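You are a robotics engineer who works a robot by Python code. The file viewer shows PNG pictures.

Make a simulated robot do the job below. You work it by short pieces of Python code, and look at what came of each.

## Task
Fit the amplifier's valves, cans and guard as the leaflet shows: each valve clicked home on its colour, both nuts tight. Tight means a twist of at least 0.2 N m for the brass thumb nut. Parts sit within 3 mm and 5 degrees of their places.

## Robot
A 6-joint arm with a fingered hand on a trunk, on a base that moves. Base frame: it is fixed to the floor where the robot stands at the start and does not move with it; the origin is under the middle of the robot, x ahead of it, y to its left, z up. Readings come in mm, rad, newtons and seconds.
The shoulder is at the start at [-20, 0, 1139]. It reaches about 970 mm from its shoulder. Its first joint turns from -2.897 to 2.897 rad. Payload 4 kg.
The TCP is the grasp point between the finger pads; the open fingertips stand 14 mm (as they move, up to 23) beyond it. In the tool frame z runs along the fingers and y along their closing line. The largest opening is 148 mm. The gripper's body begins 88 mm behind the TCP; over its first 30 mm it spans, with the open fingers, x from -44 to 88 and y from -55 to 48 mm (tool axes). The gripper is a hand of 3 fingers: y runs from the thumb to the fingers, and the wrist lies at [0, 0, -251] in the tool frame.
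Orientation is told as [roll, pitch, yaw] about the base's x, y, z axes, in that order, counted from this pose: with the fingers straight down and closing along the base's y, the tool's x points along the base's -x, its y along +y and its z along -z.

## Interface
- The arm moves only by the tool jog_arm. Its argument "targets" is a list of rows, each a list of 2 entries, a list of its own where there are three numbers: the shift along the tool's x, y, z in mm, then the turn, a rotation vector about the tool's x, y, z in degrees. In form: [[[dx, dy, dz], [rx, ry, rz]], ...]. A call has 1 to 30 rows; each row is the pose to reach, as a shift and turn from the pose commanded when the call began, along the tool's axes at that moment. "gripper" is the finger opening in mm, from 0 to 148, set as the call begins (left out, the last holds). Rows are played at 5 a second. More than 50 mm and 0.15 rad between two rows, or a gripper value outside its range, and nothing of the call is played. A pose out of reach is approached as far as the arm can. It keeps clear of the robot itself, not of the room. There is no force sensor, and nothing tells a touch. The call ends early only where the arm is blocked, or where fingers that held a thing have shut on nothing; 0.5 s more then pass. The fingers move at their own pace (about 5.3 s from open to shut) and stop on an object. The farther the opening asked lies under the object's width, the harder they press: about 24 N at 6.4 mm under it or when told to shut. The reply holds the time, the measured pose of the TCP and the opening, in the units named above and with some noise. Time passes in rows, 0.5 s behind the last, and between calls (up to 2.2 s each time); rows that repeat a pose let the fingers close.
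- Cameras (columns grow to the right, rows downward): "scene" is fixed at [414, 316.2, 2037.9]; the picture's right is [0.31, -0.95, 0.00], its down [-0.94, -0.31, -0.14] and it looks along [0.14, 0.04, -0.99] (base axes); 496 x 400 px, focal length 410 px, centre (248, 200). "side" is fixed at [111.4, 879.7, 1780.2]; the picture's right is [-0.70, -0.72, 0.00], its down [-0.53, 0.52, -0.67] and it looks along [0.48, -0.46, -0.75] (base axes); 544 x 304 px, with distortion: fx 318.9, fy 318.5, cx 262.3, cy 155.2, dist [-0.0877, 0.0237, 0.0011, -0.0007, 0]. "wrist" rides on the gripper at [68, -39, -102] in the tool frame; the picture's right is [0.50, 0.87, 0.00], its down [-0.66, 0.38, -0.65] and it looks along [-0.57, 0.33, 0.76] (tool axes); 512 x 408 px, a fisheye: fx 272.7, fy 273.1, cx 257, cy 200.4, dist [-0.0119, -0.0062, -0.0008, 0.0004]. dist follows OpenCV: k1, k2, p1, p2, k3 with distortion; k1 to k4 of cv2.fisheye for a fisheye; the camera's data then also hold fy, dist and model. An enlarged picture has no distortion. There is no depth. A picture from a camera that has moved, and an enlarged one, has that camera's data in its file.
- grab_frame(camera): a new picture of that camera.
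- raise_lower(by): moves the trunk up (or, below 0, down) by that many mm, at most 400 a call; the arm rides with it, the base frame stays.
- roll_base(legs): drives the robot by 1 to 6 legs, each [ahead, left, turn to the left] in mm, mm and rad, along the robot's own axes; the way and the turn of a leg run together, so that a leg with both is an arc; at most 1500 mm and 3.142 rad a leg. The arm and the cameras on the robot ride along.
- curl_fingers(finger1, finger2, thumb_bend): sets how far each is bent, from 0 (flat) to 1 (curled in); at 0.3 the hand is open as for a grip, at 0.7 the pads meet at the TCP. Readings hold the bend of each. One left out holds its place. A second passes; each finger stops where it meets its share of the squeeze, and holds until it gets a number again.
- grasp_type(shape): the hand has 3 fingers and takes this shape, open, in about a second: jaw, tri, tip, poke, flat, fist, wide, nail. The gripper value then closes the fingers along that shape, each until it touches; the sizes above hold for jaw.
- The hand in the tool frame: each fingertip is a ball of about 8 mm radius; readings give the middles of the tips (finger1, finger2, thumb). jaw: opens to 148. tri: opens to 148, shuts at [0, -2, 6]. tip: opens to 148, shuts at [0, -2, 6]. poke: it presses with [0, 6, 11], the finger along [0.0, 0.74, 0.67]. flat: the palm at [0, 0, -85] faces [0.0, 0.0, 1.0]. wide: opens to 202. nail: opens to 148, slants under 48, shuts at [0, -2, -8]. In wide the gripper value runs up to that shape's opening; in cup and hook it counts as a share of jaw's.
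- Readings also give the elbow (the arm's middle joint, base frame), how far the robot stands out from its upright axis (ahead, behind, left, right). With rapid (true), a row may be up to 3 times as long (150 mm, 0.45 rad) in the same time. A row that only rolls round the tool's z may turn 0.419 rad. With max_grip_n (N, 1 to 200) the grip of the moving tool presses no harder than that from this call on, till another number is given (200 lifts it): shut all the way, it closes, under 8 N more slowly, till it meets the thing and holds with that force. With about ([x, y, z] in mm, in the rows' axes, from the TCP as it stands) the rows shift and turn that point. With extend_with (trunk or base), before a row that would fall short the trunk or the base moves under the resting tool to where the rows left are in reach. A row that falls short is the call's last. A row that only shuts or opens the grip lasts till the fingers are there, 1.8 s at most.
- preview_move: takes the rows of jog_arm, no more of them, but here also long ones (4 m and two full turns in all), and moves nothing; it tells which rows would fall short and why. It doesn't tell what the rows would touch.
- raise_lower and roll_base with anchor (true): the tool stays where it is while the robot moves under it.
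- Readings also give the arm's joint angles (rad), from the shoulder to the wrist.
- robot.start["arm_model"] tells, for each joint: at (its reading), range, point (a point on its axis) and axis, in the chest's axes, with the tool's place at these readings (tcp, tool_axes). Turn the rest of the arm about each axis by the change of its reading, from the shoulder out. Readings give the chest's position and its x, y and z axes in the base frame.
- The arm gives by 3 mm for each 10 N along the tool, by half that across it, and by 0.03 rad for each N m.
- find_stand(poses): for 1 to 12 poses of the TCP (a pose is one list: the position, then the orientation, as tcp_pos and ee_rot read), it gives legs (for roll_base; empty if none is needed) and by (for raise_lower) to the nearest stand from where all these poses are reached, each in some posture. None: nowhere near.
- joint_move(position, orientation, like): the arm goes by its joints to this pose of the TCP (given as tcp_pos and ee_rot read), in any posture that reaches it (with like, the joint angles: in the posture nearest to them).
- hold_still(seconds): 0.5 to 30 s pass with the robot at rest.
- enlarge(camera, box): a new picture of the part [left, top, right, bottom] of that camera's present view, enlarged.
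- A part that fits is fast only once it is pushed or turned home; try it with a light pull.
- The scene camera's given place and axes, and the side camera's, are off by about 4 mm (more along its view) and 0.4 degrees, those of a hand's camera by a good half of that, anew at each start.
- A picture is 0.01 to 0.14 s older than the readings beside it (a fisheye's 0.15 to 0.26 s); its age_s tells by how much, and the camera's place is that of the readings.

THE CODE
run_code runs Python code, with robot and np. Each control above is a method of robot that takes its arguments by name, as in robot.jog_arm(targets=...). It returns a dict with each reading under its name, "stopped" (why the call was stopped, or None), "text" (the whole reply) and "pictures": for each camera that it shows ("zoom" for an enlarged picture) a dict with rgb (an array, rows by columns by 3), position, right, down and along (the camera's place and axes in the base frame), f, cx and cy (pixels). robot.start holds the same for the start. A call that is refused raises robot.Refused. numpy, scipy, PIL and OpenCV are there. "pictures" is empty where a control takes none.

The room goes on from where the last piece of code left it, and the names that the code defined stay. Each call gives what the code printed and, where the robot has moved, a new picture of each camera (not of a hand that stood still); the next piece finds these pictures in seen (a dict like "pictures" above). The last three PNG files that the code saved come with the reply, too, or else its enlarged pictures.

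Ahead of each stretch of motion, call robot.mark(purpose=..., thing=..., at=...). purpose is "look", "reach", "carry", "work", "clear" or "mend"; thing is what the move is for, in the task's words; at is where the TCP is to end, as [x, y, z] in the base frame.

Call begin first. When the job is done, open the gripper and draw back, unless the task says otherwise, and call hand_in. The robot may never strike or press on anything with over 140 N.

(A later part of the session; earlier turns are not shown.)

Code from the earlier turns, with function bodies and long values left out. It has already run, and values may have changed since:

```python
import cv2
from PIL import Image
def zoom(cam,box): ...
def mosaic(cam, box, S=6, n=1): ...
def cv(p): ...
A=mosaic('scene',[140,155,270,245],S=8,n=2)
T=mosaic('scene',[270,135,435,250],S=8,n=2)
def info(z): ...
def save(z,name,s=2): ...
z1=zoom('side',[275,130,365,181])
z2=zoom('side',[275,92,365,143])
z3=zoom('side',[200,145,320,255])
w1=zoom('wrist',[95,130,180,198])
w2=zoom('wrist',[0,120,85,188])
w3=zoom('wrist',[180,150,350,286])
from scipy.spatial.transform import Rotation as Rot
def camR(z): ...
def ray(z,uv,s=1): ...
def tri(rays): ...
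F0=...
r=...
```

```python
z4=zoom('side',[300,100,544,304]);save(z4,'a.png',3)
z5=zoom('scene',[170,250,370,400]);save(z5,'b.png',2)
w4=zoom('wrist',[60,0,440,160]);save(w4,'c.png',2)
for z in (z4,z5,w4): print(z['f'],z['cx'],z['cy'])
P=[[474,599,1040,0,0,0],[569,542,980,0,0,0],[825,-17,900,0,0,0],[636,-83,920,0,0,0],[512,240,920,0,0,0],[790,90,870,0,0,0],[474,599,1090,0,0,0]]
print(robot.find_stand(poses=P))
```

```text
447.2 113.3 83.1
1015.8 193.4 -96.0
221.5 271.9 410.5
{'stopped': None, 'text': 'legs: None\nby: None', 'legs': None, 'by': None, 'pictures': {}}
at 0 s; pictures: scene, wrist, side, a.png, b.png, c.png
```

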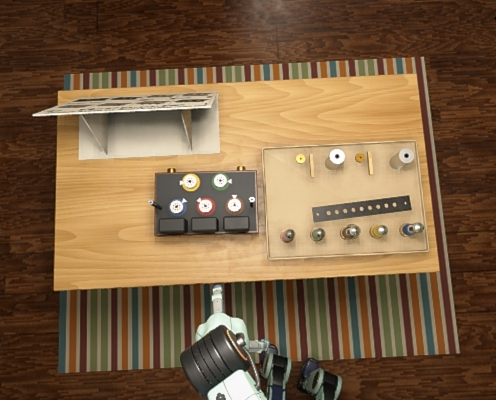

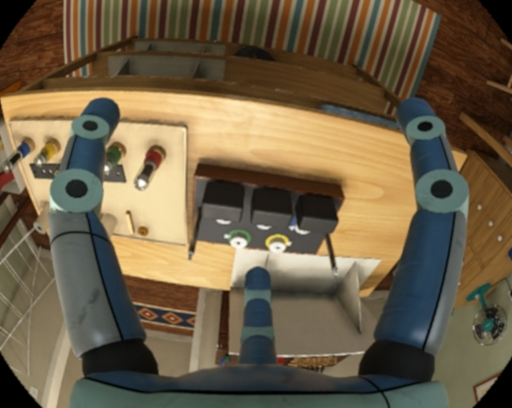

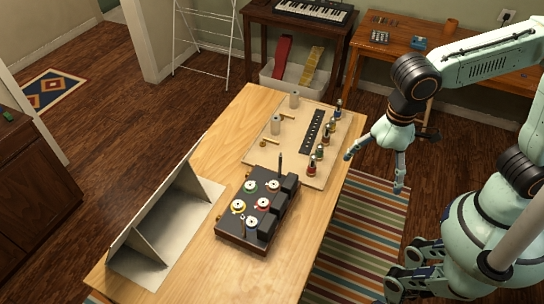

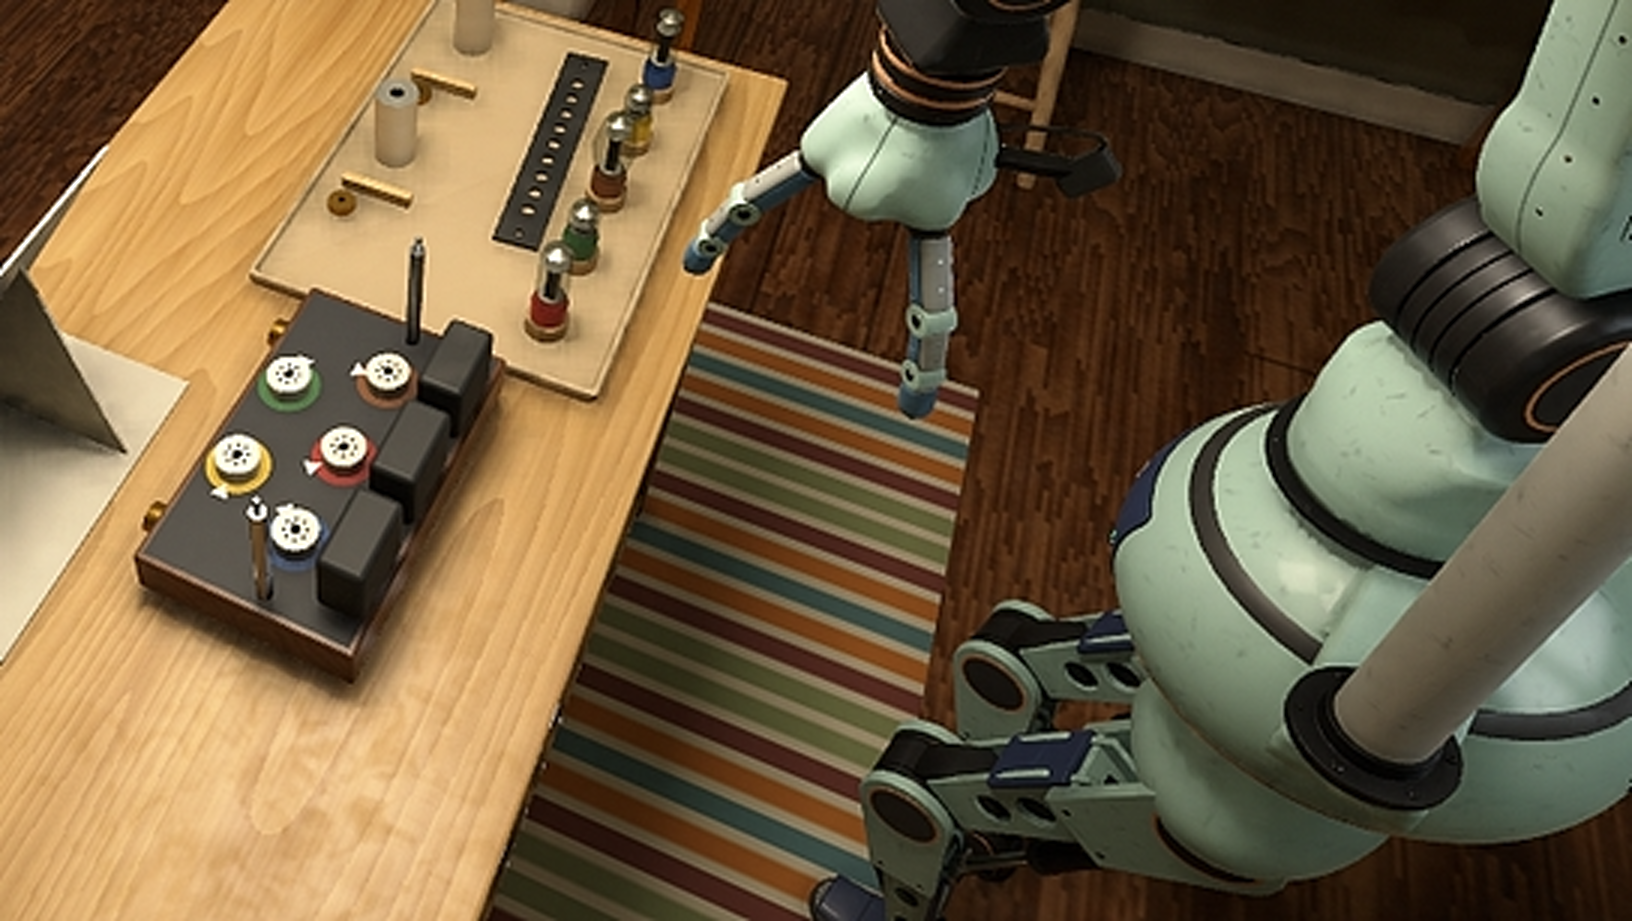

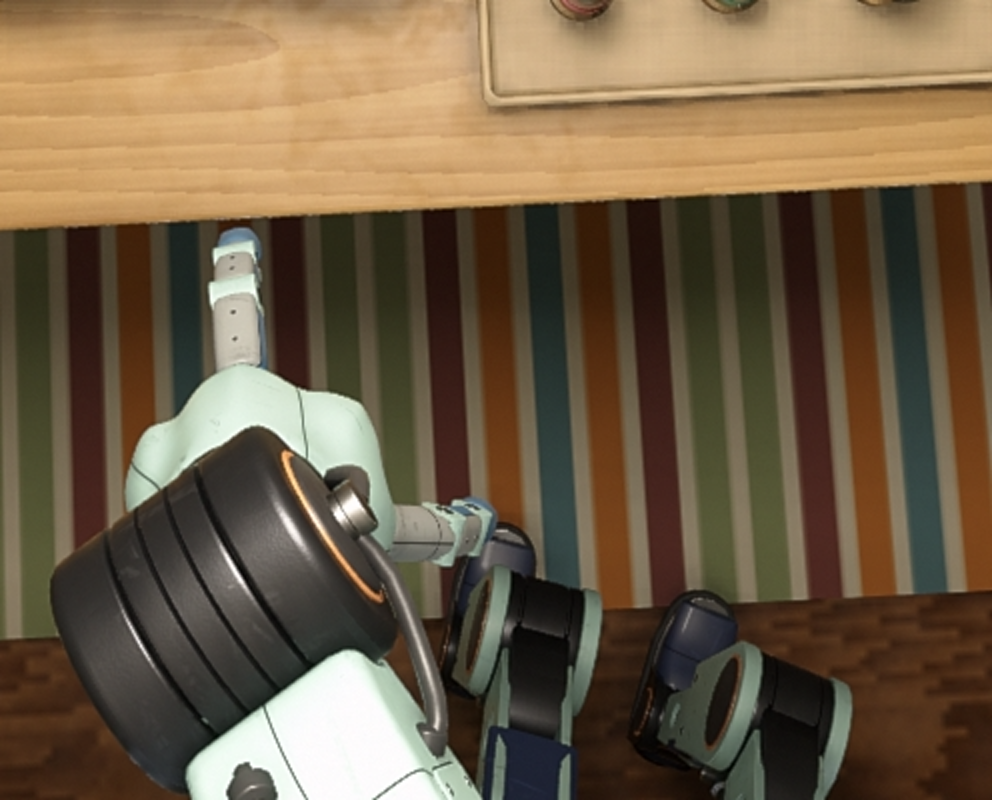

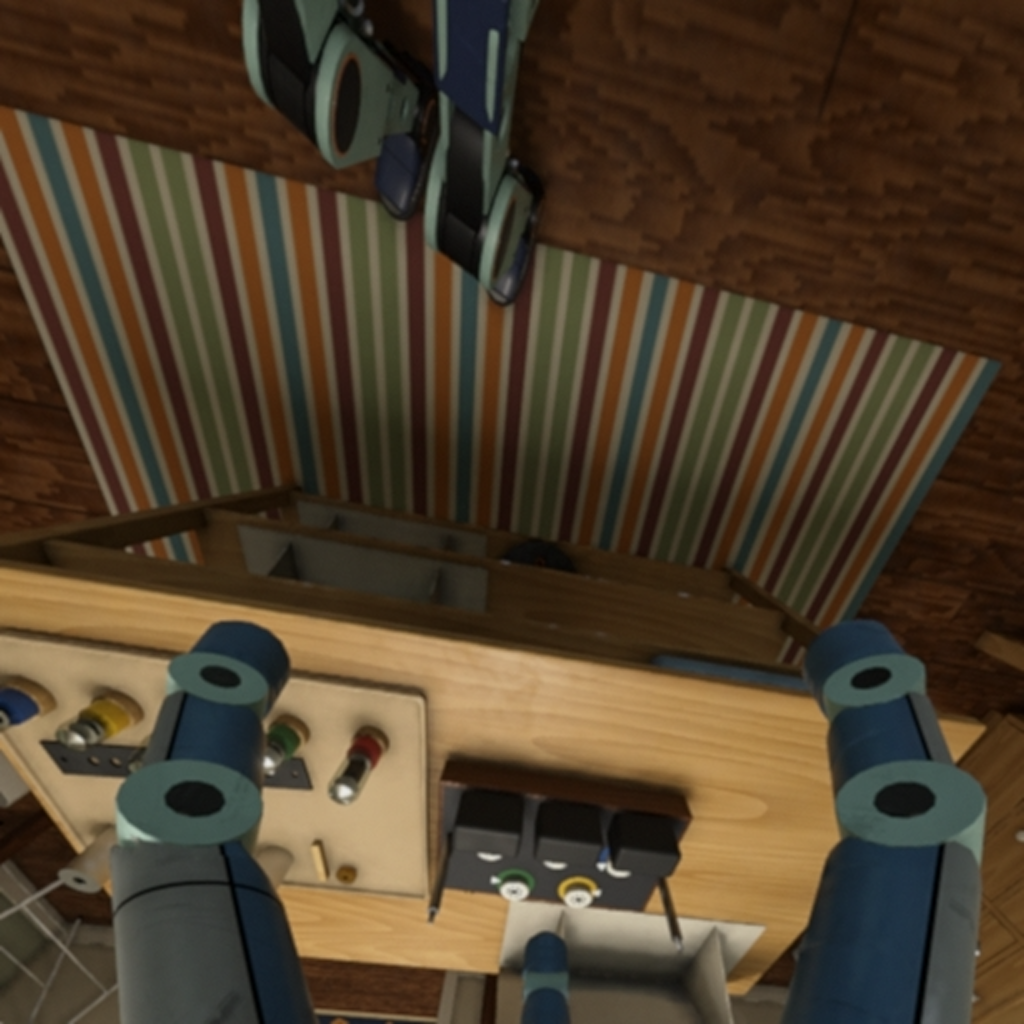

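```python
TH=np.radians(19.7);U=np.array([np.cos(TH),np.sin(TH),0]);V=np.array([-np.sin(TH),np.cos(TH),0])
def uv(p): return np.array([p@U,p@V,p[2]])
def onz(r,z): o,d=r;return o+d*(z-o[2])/d[2]
print('kneeL',*(lambda p:(p,uv(p[0])))(tri([ray(z5,(555,582),2),ray(w4,(470,268),2)])))
print('kneeR',*(lambda p:(p,uv(p[0])))(tri([ray(z5,(800,665),2),ray(w4,(295,130),2)])))
print('toeL',uv(onz(ray(z5,(510,523),2),10)),onz(ray(z5,(510,523),2),10))
print('edge',uv(onz(ray(z5,(10,229),2),855)),uv(onz(ray(z5,(980,183),2),855)))
print('edge w',uv(onz(ray(w4,(10,563),2),855)),uv(onz(ray(w4,(600,662),2),855)))
print('leg foot',uv(onz(ray(w4,(293,486),2),0)),uv(onz(ray(w4,(730,568),2),0)))
for p in P: print(p,robot.find_stand(poses=[p])['text'].replace('\n',' '))
print(robot.find_stand(poses=[P[0],P[1],P[3]])['text'])
print(robot.find_stand(poses=[P[1],P[2]])['text'])
print(robot.find_stand(poses=[[493,551,960,0,0,0],P[3]])['text'])
```

```text
kneeL (array([ 77.153,  65.482, 191.936]), [16.0, 16.0]) [ 94.711  35.642 191.936]
kneeR (array([  98.913, -134.409,  313.621]), [8.0, 8.0]) [  47.815 -159.885  313.621]
toeL [97.115 52.509 10.   ] [73.73  82.172 10.   ]
edge [433.417 375.657 855.   ] [ 442.42  -179.978  855.   ]
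edge w [ 448.31  -241.652  855.   ] [441.17  282.663 855.   ]
leg foot [ 472.328 -362.886    0.   ] [449.316 713.594   0.   ]
[474, 599, 1040, 0, 0, 0] legs: [[-75.0, 300.0, 0.0], [0.0, 0.0, 0.262]] by: 0.0
[569, 542, 980, 0, 0, 0] legs: None by: None
[825, -17, 900, 0, 0, 0] legs: [[975.0, -600.0, 0.0], [0.0, 0.0, -0.524]] by: 0.0
[636, -83, 920, 0, 0, 0] legs: [[75.0, -150.0, 0.0]] by: 0.0
[512, 240, 920, 0, 0, 0] legs: [] by: 0.0
[790, 90, 870, 0, 0, 0] legs: [[900.0, -600.0, 0.0], [0.0, 0.0, -1.047]] by: -100.0
[474, 599, 1090, 0, 0, 0] legs: [[-75.0, 300.0, 0.0], [0.0, 0.0, 0.262]] by: 0.0
legs: None
by: None
legs: None
by: None
legs: None
by: None
at 0 s; pictures: scene, wrist, side
```

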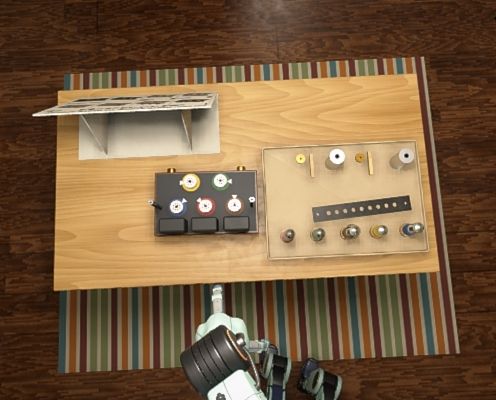

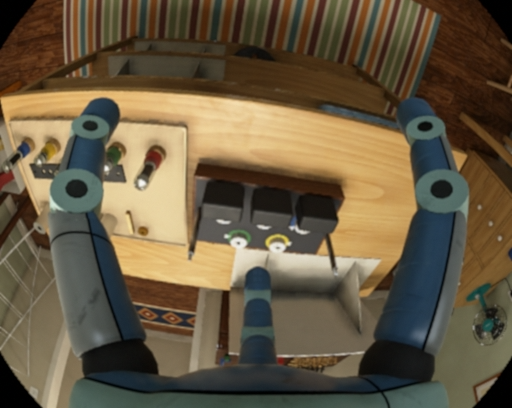

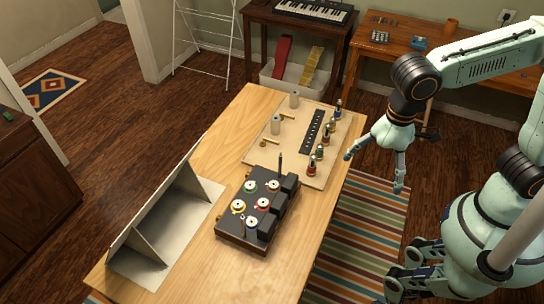

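```python
def ony(r,y): o,d=r;return o+d*(y-o[1])/d[1]
print('chest front',ony(ray(z4,(1112,535),3),0),ony(ray(z4,(1140,470),3),0))
print('kneeL disc',tri([ray(z4,(905,812),3),ray(z5,(478,625),2)]))
print('kneeR disc',tri([ray(z4,(992,682),3),ray(z5,(730,705),2),ray(w4,(347,100),2)]))
w5=zoom('wrist',[130,0,330,60]);save(w5,'a.png',2)
AM=robot.start['arm_model']
def fk_chest(q):
    R=np.eye(3);t=np.zeros(3);pts=[]
    for i in range(7):
        a=np.array(AM['axis'][i]);p=np.array(AM['point'][i]);pts.append(R@p+t)
        if np.linalg.norm(a)<.5: continue
        Ri=Rot.from_rotvec(a/np.linalg.norm(a)*(q[i]-AM['at'][i])).as_matrix()
        t=R@(p-Ri@p)+t;R=R@Ri
    return R@np.array(AM['tcp'])+t,R@np.array(AM['tool_axes']).T,pts
R0=np.diag([-1.,1,-1])
def Rtool(rpy): return Rot.from_euler('xyz',rpy).as_matrix()@R0
def fk(r):
    C=np.array(r['chest axes']).T;p,R,_=fk_chest(r['joint angles'])
    return C@p+np.array(r['chest position']),C@R
print(fk(robot.start))
r=robot.preview_move(targets=[[[-(600-271.5),-324,189],[0,0,0]],[[-(650-271.5),-324,289],[0,0,0]],[[-(690-271.5),-324,289],[0,0,0]],[[-(720-271.5),-324,289],[0,0,0]]])
print(r)
```

```text
chest front [ 66.823  -0.    760.018] [ 81.383   0.    846.124]
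kneeL disc (array([ 53.532, 124.634, 367.201]), [1.1, 1.1])
kneeR disc (array([ 57.117, -76.088, 351.331]), [3.3, 9.2, 10.6])
(array([ 271.47 ,  323.754, 1188.182]), array([[-1.   , -0.001,  0.001],
       [-0.001,  1.   , -0.001],
       [-0.001, -0.001, -1.   ]]))
{'stopped': None, 'text': 'would fall short: row 4 (row 4: the arm is stretched; short by 18.0 mm and 0.0 rad; no clear posture reaches the last pose from here; it does with the base 100.0 mm ahead and 0.0 to the left; it does with the tool turned by [0.367, -0.367, 0.0] rad about the base axes; with extend_with the robot looks for a place from which the rows are in reach)\nfingertips at the last pose, as now bent (base frame): [[649.0, 41.0, 893.0], [791.0, 41.0, 894.0], [720.0, -82.0, 893.0]]', 'would fall short': 'row 4 (row 4: the arm is stretched; short by 18.0 mm and 0.0 rad; no clear posture reaches the last pose from here; it does with the base 100.0 mm ahead and 0.0 to the left; it does with the tool turned by [0.367, -0.367, 0.0] rad about the base axes; with extend_with the robot looks for a place from which the rows are in reach)', 'fingertips at the last pose, as now bent (base frame)': [[649.0, 41.0, 893.0], [791.0, 41.0, 894.0], [720.0, -82.0, 893.0]], 'pictures': {}}
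at 0 s; pictures: scene, wrist, side, a.png
```

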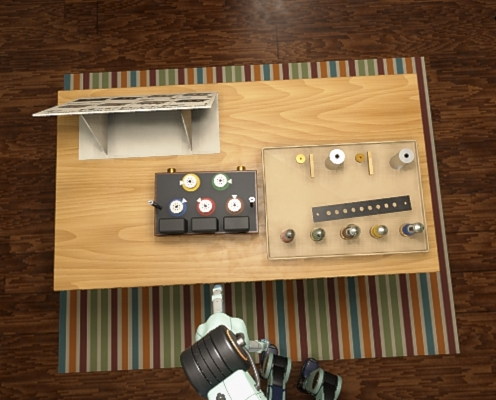

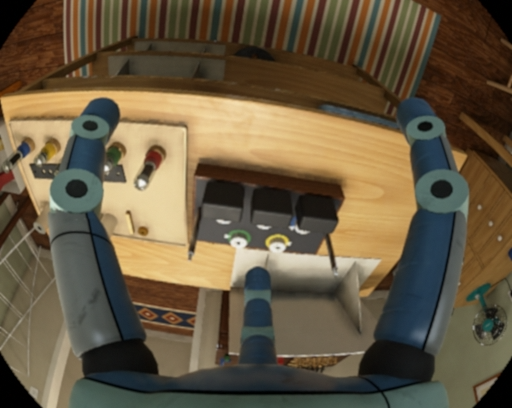

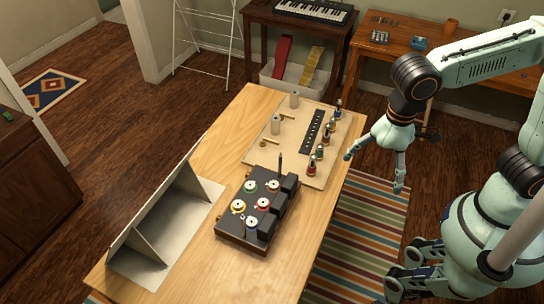

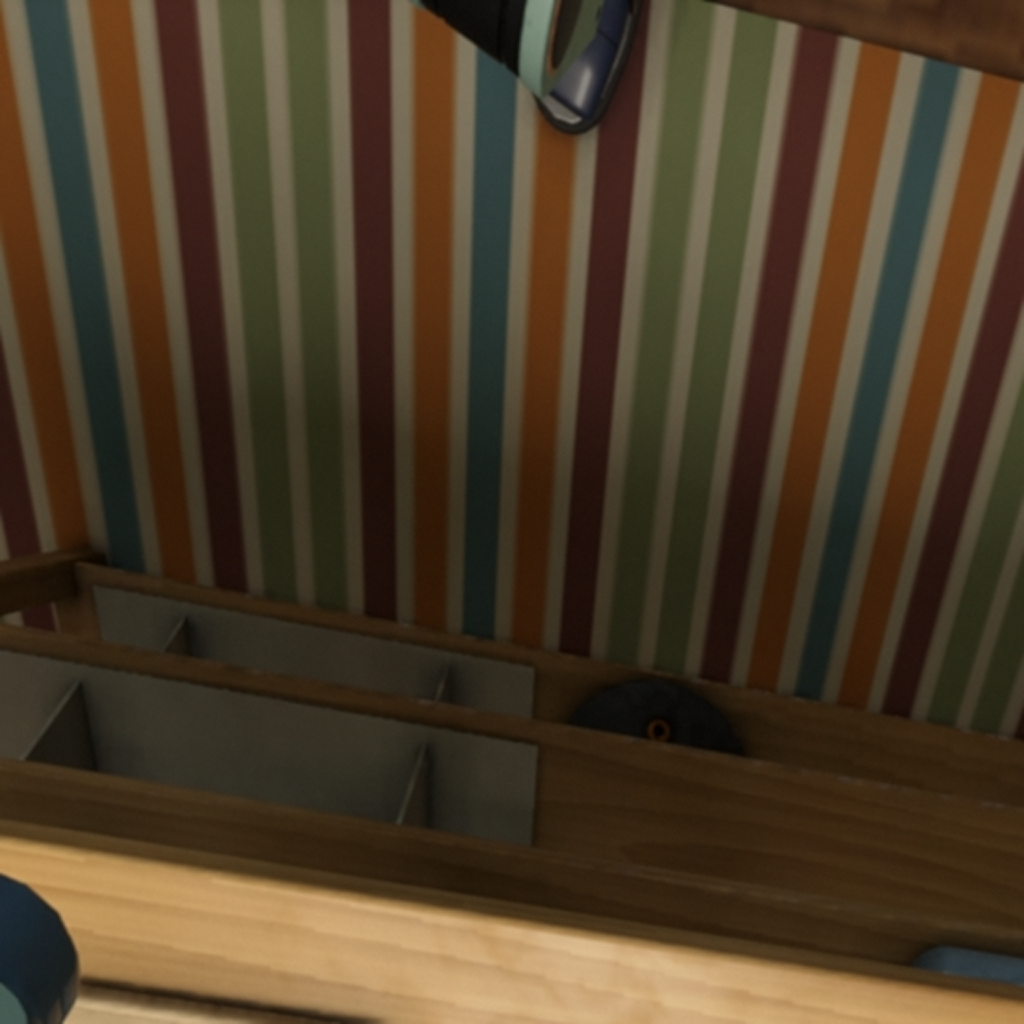

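```python
from scipy import ndimage as ndi
Z=np.array([0,0,1.])
def W(u,v,z): return u*U+v*V+z*Z
def rawproj(c,P):
    d=(np.atleast_2d(P)-c['position'])@camR(c)
    x=d[:,:2]/d[:,2:];r=np.linalg.norm(x,axis=1)
    if c.get('model')=='fisheye':
        th=np.arctan(r);k=c['dist'];x=x*(th*(1+k[0]*th**2+k[1]*th**4+k[2]*th**6+k[3]*th**8)/np.maximum(r,1e-9))[:,None]
    elif c.get('model')=='radial':
        k=c['dist'];x=x*(1+k[0]*r**2+k[1]*r**4)[:,None]
    return x*[c['f'],c.get('fy',c['f'])]+[c['cx'],c['cy']]
LAST=robot.start
def look(cam,P,size=60):
    c=robot.grab_frame(camera=cam)['pictures'][cam]
    H_,W_=c['rgb'].shape[:2]
    p=rawproj(c,P)[0];h=size/2/np.linalg.norm(np.array(P)-c['position'])*c['f']
    hy=max(h,H_/12*0.8);hx=hy if cam=='wrist' else hy*W_/H_
    box=[max(0,p[0]-hx),max(0,p[1]-hy),min(W_,p[0]+hx),min(H_,p[1]+hy)]
    z=zoom(cam,box);z['cam']=cam;z['t']=LAST['time'];return z
for z in (A,T): z['cam']='scene';z['t']=0
for z in (z1,z2,z3): z['cam']='side';z['t']=0
for z in (w1,w2,w3): z['cam']='wrist';z['t']=0
P0={k:tri([ray(*a) for a in v])[0] for k,v in F0.items()}
P0['nut1']=onz(ray(T,(245,189)),868);P0['nut2']=onz(ray(T,(723,180)),868)
S0={}
for k in P0:
    if k.startswith('sh'): continue
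    for cam in ('scene','side','wrist'):
        try: S0[k,cam]=look(cam,P0[k]-(Z*45 if k[:2] in('v_','ca') else 0),130 if k[:2] in('v_','ca') else 60)
        except Exception as e: print(k,cam,e)
def sheet(ims,name,cols=3,s=1):
    ims=[i['rgb'] if isinstance(i,dict) else i for i in ims]
    h=max(i.shape[0] for i in ims);w=max(i.shape[1] for i in ims);rows=-(-len(ims)//cols)
    o=np.zeros((rows*h,cols*w,3),np.uint8)
    for n,i in enumerate(ims): o[n//cols*h:n//cols*h+i.shape[0],n%cols*w:n%cols*w+i.shape[1]]=i
    save(o,name,s)
def crop(z,h=110):
    im=z['rgb'];H_,W_=im.shape[:2];return im[H_//2-h:H_//2+h,W_//2-h:W_//2+h]
sheet([crop(S0['v_'+c,'scene'],80) for c in ('red','green','brown','yellow','blue')],'a.png',3,3)
z6=zoom('side',[90,120,240,300]);save(z6,'b.png',2)
print([S0['s_green',c]['f'] for c in ('scene','side','wrist')])
```

```text
[3068.2, 2380.6, 1910.0]
at 0 s; pictures: a.png, b.png
```

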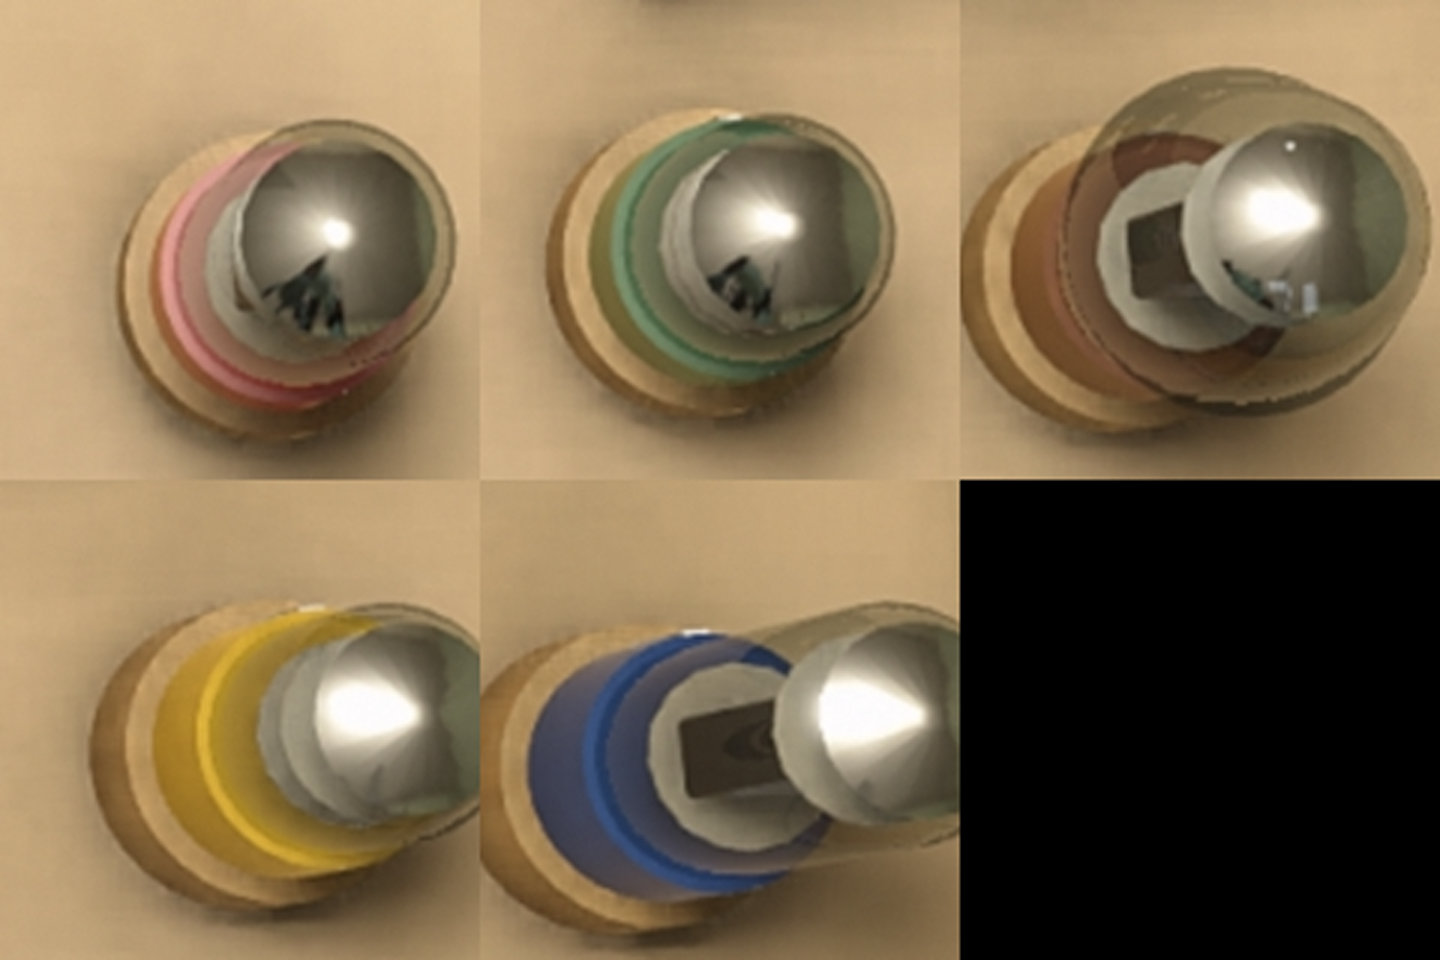

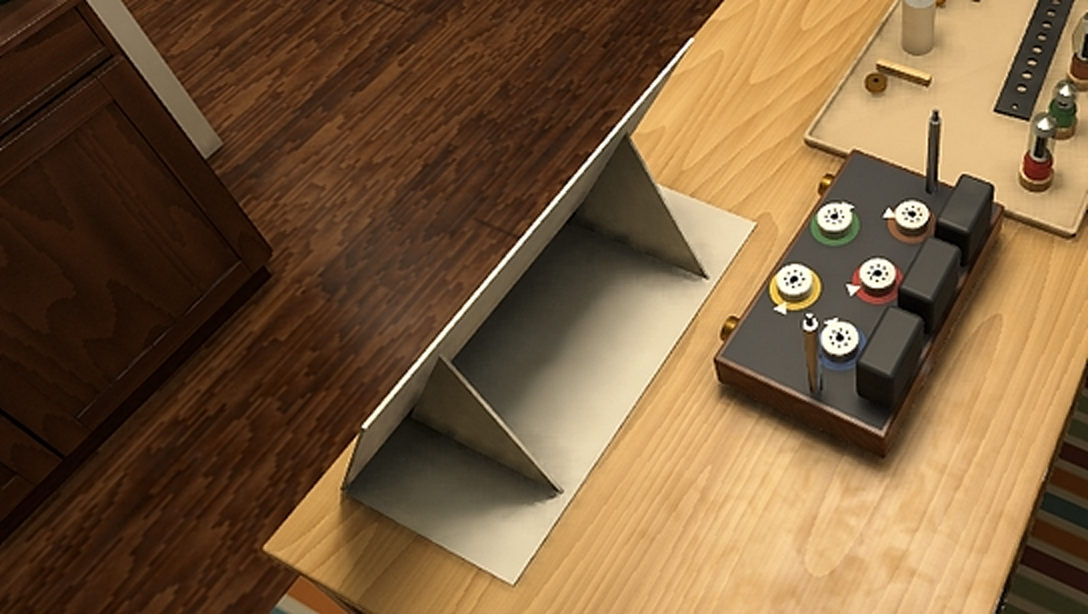

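```python
sc=robot.start['pictures']['scene']
for a,b in [((25+1117/6,70+224/6),(693,40)),((25+48/6,70+275/6),(364,428))]:
    p,e=tri([ray(sc,a),ray(z6,b,2)]);print(uv(p),e)
LOG=[robot.start]
def rep(r):
    global LAST
    LAST=r;LOG.append({k:v for k,v in r.items() if k!='pictures'})
    p,R=fk(r)
    print('t',r['time'],'stop',r['stopped'],'tcp uv',uv(np.array(r['tcp_pos'])),'rot',np.degrees(r['ee_rot']),'w',r['width'],'fk uv',uv(p),'q',r['joint angles'])
    return r
robot.mark(purpose='reach',thing='blue valve',at=[636,-83,930])
r=rep(robot.roll_base(legs=[[193,33.5,0.344]]))
print(r['text'])
```

```text
[ 858.888  235.048 1105.488] [0.6, 0.6]
[ 850.59   656.887 1109.019] [1.9, 1.9]
t 1.9 stop None tcp uv [ 469.357  324.792 1187.8  ] rot [ 0.     0.057 19.882] w 147.9 fk uv [ 471.277  326.065 1188.042] q [-0.906, 0.075, 0.0, 1.714, -0.098, 1.279, -0.641]
time: 1.9
tcp_pos: [332.4, 464.0, 1187.8]
ee_rot: [0.0, 0.001, 0.347]
width: 147.9
shape: jaw
bend: [0.3, 0.3, 0.3]
fingertips: [[70.5, 40.7, 5.9], [-70.7, 40.8, 6.2], [0.2, -82.0, 5.7]]
joint angles: [-0.906, 0.075, 0.0, 1.714, -0.098, 1.279, -0.641]
elbow: [231.9, 135.6, 1504.9]
trunk travel left (down, up): [-287.0, 30.0]
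robot x, y, heading: [190.8, 70.0, 0.343]
stands out: [355.0, 268.0, 378.0, 260.0]
chest position: [141.7, 51.5, 1141.9]
chest axes: [[0.9337, 0.338, -0.1183], [-0.3404, 0.9403, -0.0002], [0.1112, 0.0404, 0.993]]
at 2 s; pictures: scene, wrist, side
```

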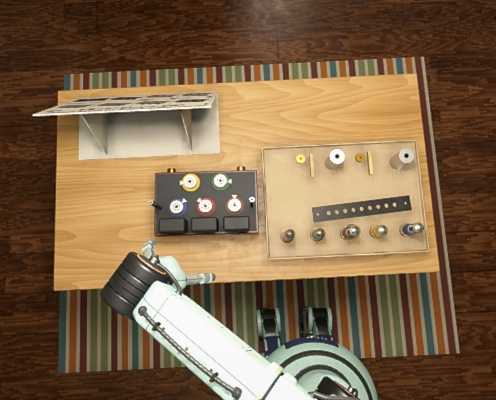

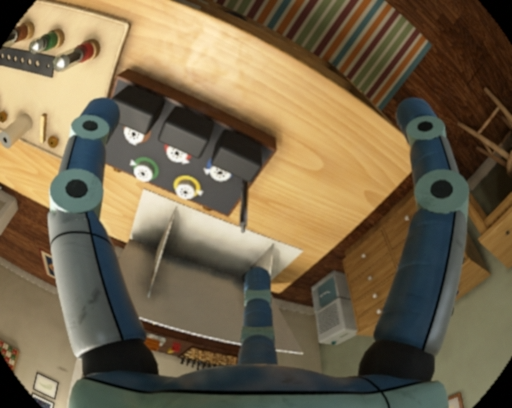

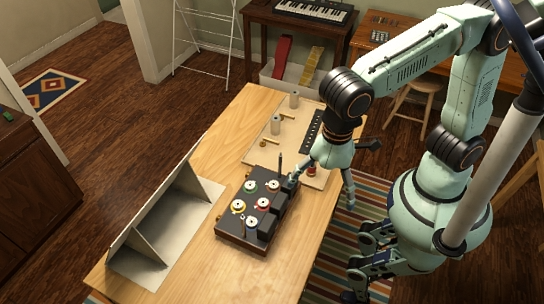

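```python
S1={}
for k in P0:
    if k.startswith('sh'): continue
    try: S1[k]=look('wrist',P0[k]-(Z*45 if k[:2] in('v_','ca') else 0),130 if k[:2] in('v_','ca') else 60)
    except Exception as e: print(k,e)
c=seen['wrist'];print(info(c))
for r_,c_ in ((robot.start,robot.start['pictures']['wrist']),(LAST,c)):
    R=Rtool(r_['ee_rot']);print(R.T@(c_['position']-r_['tcp_pos']));print(R.T@camR(c_))
print(robot.preview_move(targets=[[[0,0,0],[0,0,0]]])['text'])
sheet([S1[k] for k in ('s_yellow','s_green','s_blue','s_red','s_brown','postL','nut1','gc1','v_red')],'a.png',3,1)
```

```text
can2 -1.5934234828758207 is not a number from 0 to 512
v_blue -6.274040918281159 is not a number from 0 to 512
{'position': array([ 282.2,  404.2, 1290. ]), 'right': array([-0.764,  0.645,  0.   ]), 'down': array([0.488, 0.578, 0.654]), 'along': array([ 0.421,  0.5  , -0.757]), 'f': 272.7, 'cx': 257.0, 'cy': 200.4, 'fy': 273.1, 'dist': array([-0.012, -0.006, -0.001,  0.   ]), 'model': 'fisheye', 'age_s': 0.185, 'rgb': (408, 512, 3)}
[  69.342  -40.127 -101.711]
[[ 0.498 -0.655 -0.568]
 [ 0.867  0.379  0.324]
 [ 0.003 -0.654  0.757]]
[  67.647  -39.164 -102.132]
[[ 0.499 -0.655 -0.567]
 [ 0.866  0.378  0.327]
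 [ 0.    -0.654  0.756]]
every row is in reach
fingertips at the last pose, as now bent (base frame): [[252.0, 478.0, 1182.0], [385.0, 526.0, 1183.0], [361.0, 387.0, 1183.0]]
at 2 s; pictures: scene, wrist, side, a.png
```

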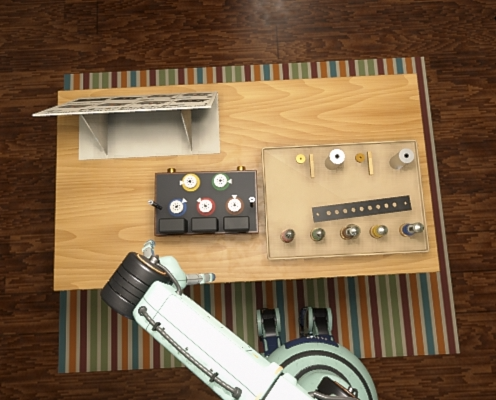

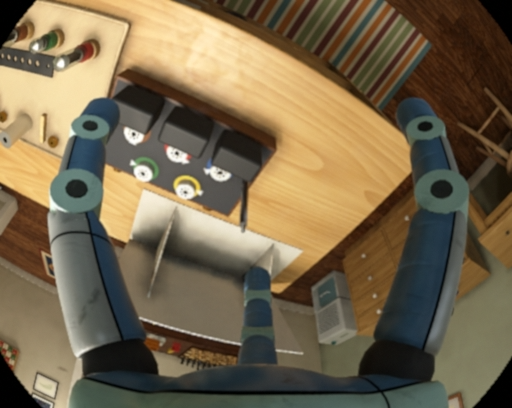

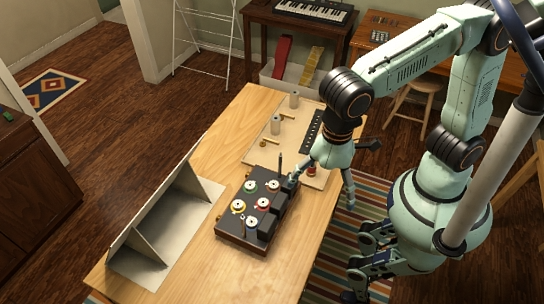

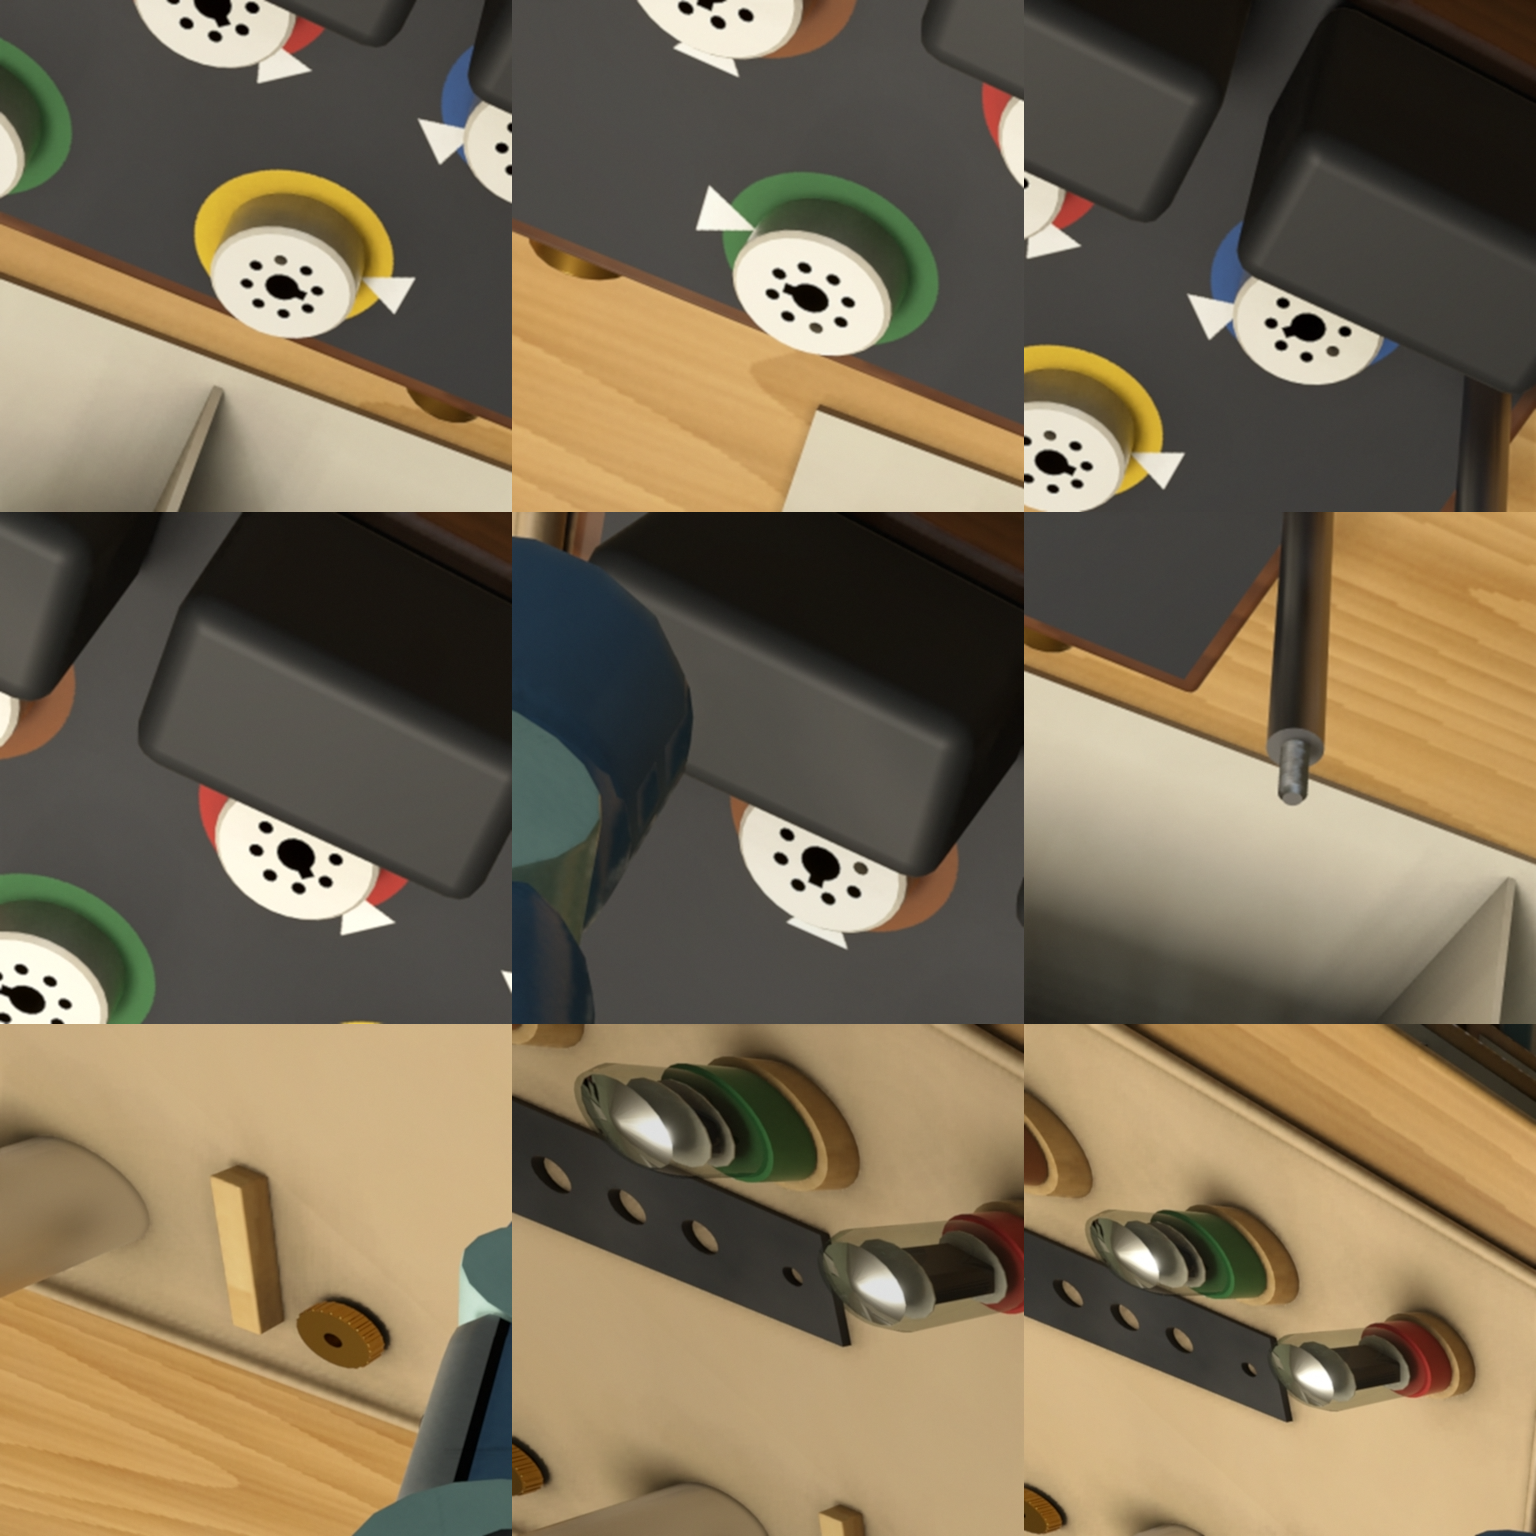

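```python
B=np.array([U,V,Z]).T   # table->base
def Rca(ca,tilt=(0,0)):
    return Rot.from_rotvec(np.radians(tilt[0])*U+np.radians(tilt[1])*V).as_matrix()@Rtool([0,0,np.radians(ca-190.3)])
CMD=dict(p=uv(np.array([332.6,463.9,1188.3])),ca=190.3+np.degrees(0.346),tilt=np.zeros(2))
def cur(): return np.r_[CMD['p'],CMD['ca'],CMD['tilt']]
def full(w,prev):
    w=list(w)+[None]*(6-len(w));return np.array([prev[i] if w[i] is None else w[i] for i in range(6)],float)
def rows_of(states):
    s0=cur();Rs=Rca(s0[3],s0[4:]);out=[]
    for s in states:
        out.append([[round(float(x),3) for x in Rs.T@(B@(s[:3]-s0[:3]))],[round(float(x),3) for x in np.degrees(Rot.from_matrix(Rs.T@Rca(s[3],s[4:])).as_rotvec())]])
    return out
def plan(wps,step=42,astep=8.0,blend=0,ease=True):
    pts=[cur()]
    for w in wps: pts.append(full(w,pts[-1]))
    pts=np.array(pts)
    d=np.diff(pts,axis=0);L=np.maximum(np.maximum(np.linalg.norm(d[:,:3],axis=1)/step,np.linalg.norm(d[:,3:],axis=1)/astep),1e-6)
    S=np.r_[0,np.cumsum(L)]
    f=lambda s:np.array([np.interp(s,S,pts[:,i]) for i in range(6)]).T
    n=max(1,int(np.ceil(S[-1]-1e-6)))
    while True:
        k=np.arange(n);w=np.minimum(1,np.minimum(k+1,n-k)/3.) if ease else np.ones(n)
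        if w.sum()>=S[-1]-1e-6: break
        n+=1
    s=np.cumsum(w)/w.sum()*S[-1]
    out=[]
    for x in s:
        h=min(blend,x,S[-1]-x)
        out.append(f(np.linspace(x-h,x+h,21)).mean(0))
    return out
HIST=[]
def play(states,**kw):
    r=None
    while len(states):
        part,states=states[:30],states[30:]
        r=robot.jog_arm(targets=rows_of(part),**kw);kw={}
        s=part[-1];CMD.update(p=s[:3].copy(),ca=s[3],tilt=s[4:].copy())
        rep(r)
        c=r['pictures'].get('wrist')
        HIST.append((r['time'],cur(),{k:v for k,v in r.items() if k!='pictures'},None if c is None else {k:v for k,v in c.items() if k!='rgb'}))
        print('   cmd',cur(),'err',uv(np.array(r['tcp_pos']))-CMD['p'],'tips',r['fingertips'])
        if c is not None: print('   cam-derived err',uv(c['position']-Rca(s[3],s[4:])@np.array([68,-39,-102.]))-CMD['p'])
        if r['stopped']: print(r['text']);break
    return r
def go(*wps,step=42,astep=8.0,blend=0,ease=True,hold=0,**kw):
    st=plan(wps,step,astep,blend,ease);return play(st+[st[-1]]*hold,**kw)
def pv(*wps,**k):
    st=plan(wps,**k);print(len(st),robot.preview_move(targets=rows_of(st[:30]))['text'])
wp=[(540,-120,1110,85),(572,-292,1005,40)]
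pv(*wp,blend=2)
r=go(*wp,blend=2,gripper=70)
```

```text
24 every row is in reach
fingertips at the last pose, as now bent (base frame): [[720.0, -82.0, 999.0], [597.0, -153.0, 999.0], [597.0, -11.0, 999.0]]
t 7.1 stop None tcp uv [ 572.693 -292.577 1004.9  ] rot [  -0.057   -0.229 -150.344] w 68.6 fk uv [ 574.299 -290.964 1003.475] q [0.661, 0.384, 0.0, 1.812, 0.094, 0.859, 0.679]
   cmd [ 572. -292. 1005.   40.    0.    0.] err [ 0.693 -0.577 -0.1  ] tips [[37.2, 21.2, 5.5], [-37.3, 21.4, 6.4], [0.5, -43.2, 5.9]]
at 7 s; pictures: scene, wrist, side
```

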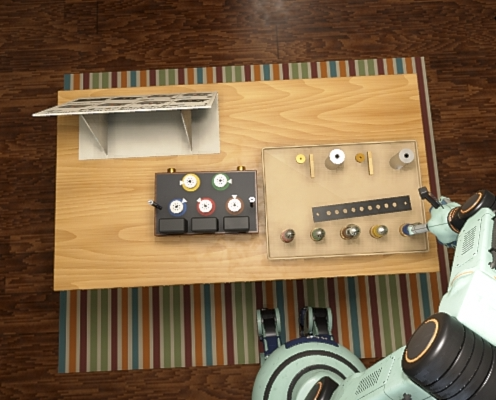

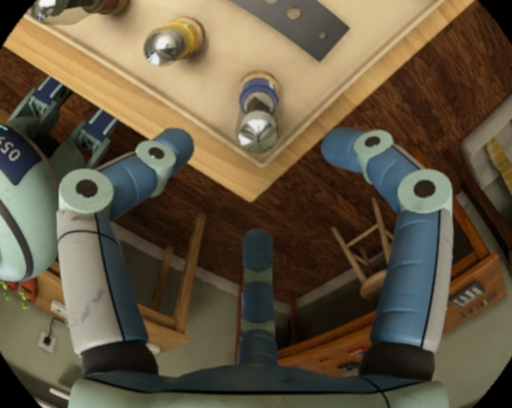

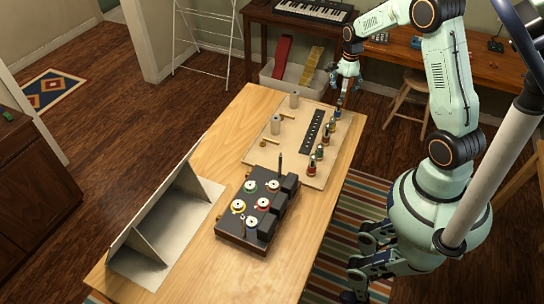

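```python
def camerr():
    c=robot.grab_frame(camera='wrist')['pictures']['wrist'];s=cur();R=Rca(s[3],s[4:])
    e=uv(c['position']-R@np.array([67.55,-39,-102.]))-s[:3]
    a=np.radians(40.85);M=np.array([[.5,.866025,0],[-.866025*np.cos(a),.5*np.cos(a),-np.sin(a)],[-.866025*np.sin(a),.5*np.sin(a),np.cos(a)]]).T
    print('cam err',e,'rot err (table, deg)',np.degrees(B.T@Rot.from_matrix(camR(c)@(R@M).T).as_rotvec()))
camerr()
S2={}
S2['v_blue']=look('wrist',W(572,-292,910),70)
S2['v_yellow']=look('wrist',W(569,-205,895),80)
S2['gend']=look('wrist',W(655,-300,862),70)
S2['side']=look('side',W(572,-292,990),300)
sheet([S2['v_blue']],'a.png',1,2);sheet([S2['v_yellow'],S2['gend']],'b.png',2,2);save(S2['side'],'c.png',3)
```

```text
cam err [ 2.613  0.494 -0.7  ] rot err (table, deg) [ 0.089  0.18  -0.007]
at 7 s; pictures: a.png, c.png
```

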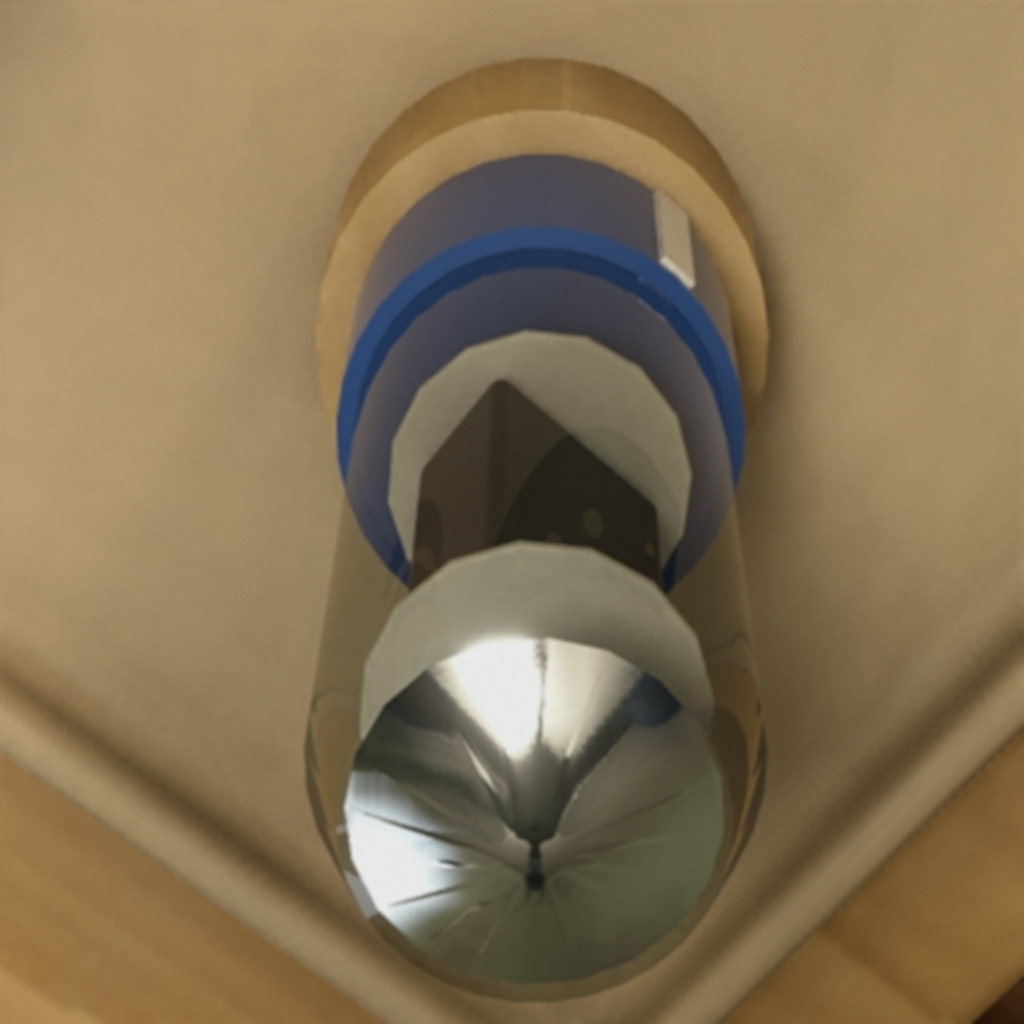

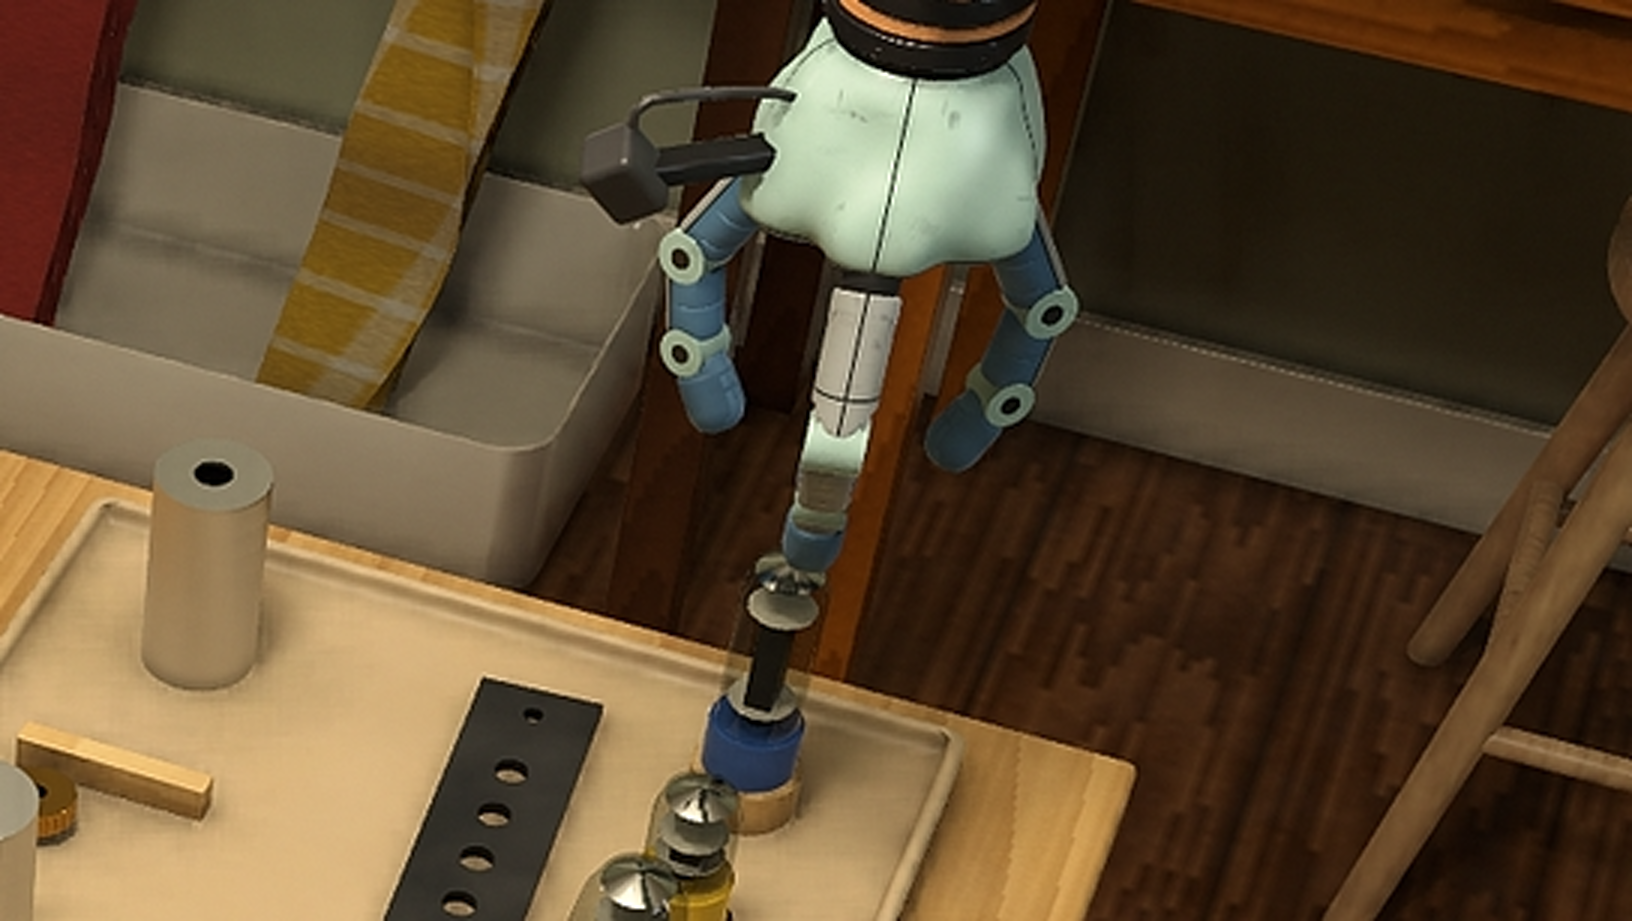

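```python
sheet([S2['v_yellow'],S2['gend']],'a.png',2,1.5)
sheet([crop(S0[k,c],120) for c in ('scene','side','wrist') for k in ('gc1','gc2','gc3','gc4','postL','postR')],'b.png',6,1)
```

```text
at 7 s; pictures: a.png, b.png
```

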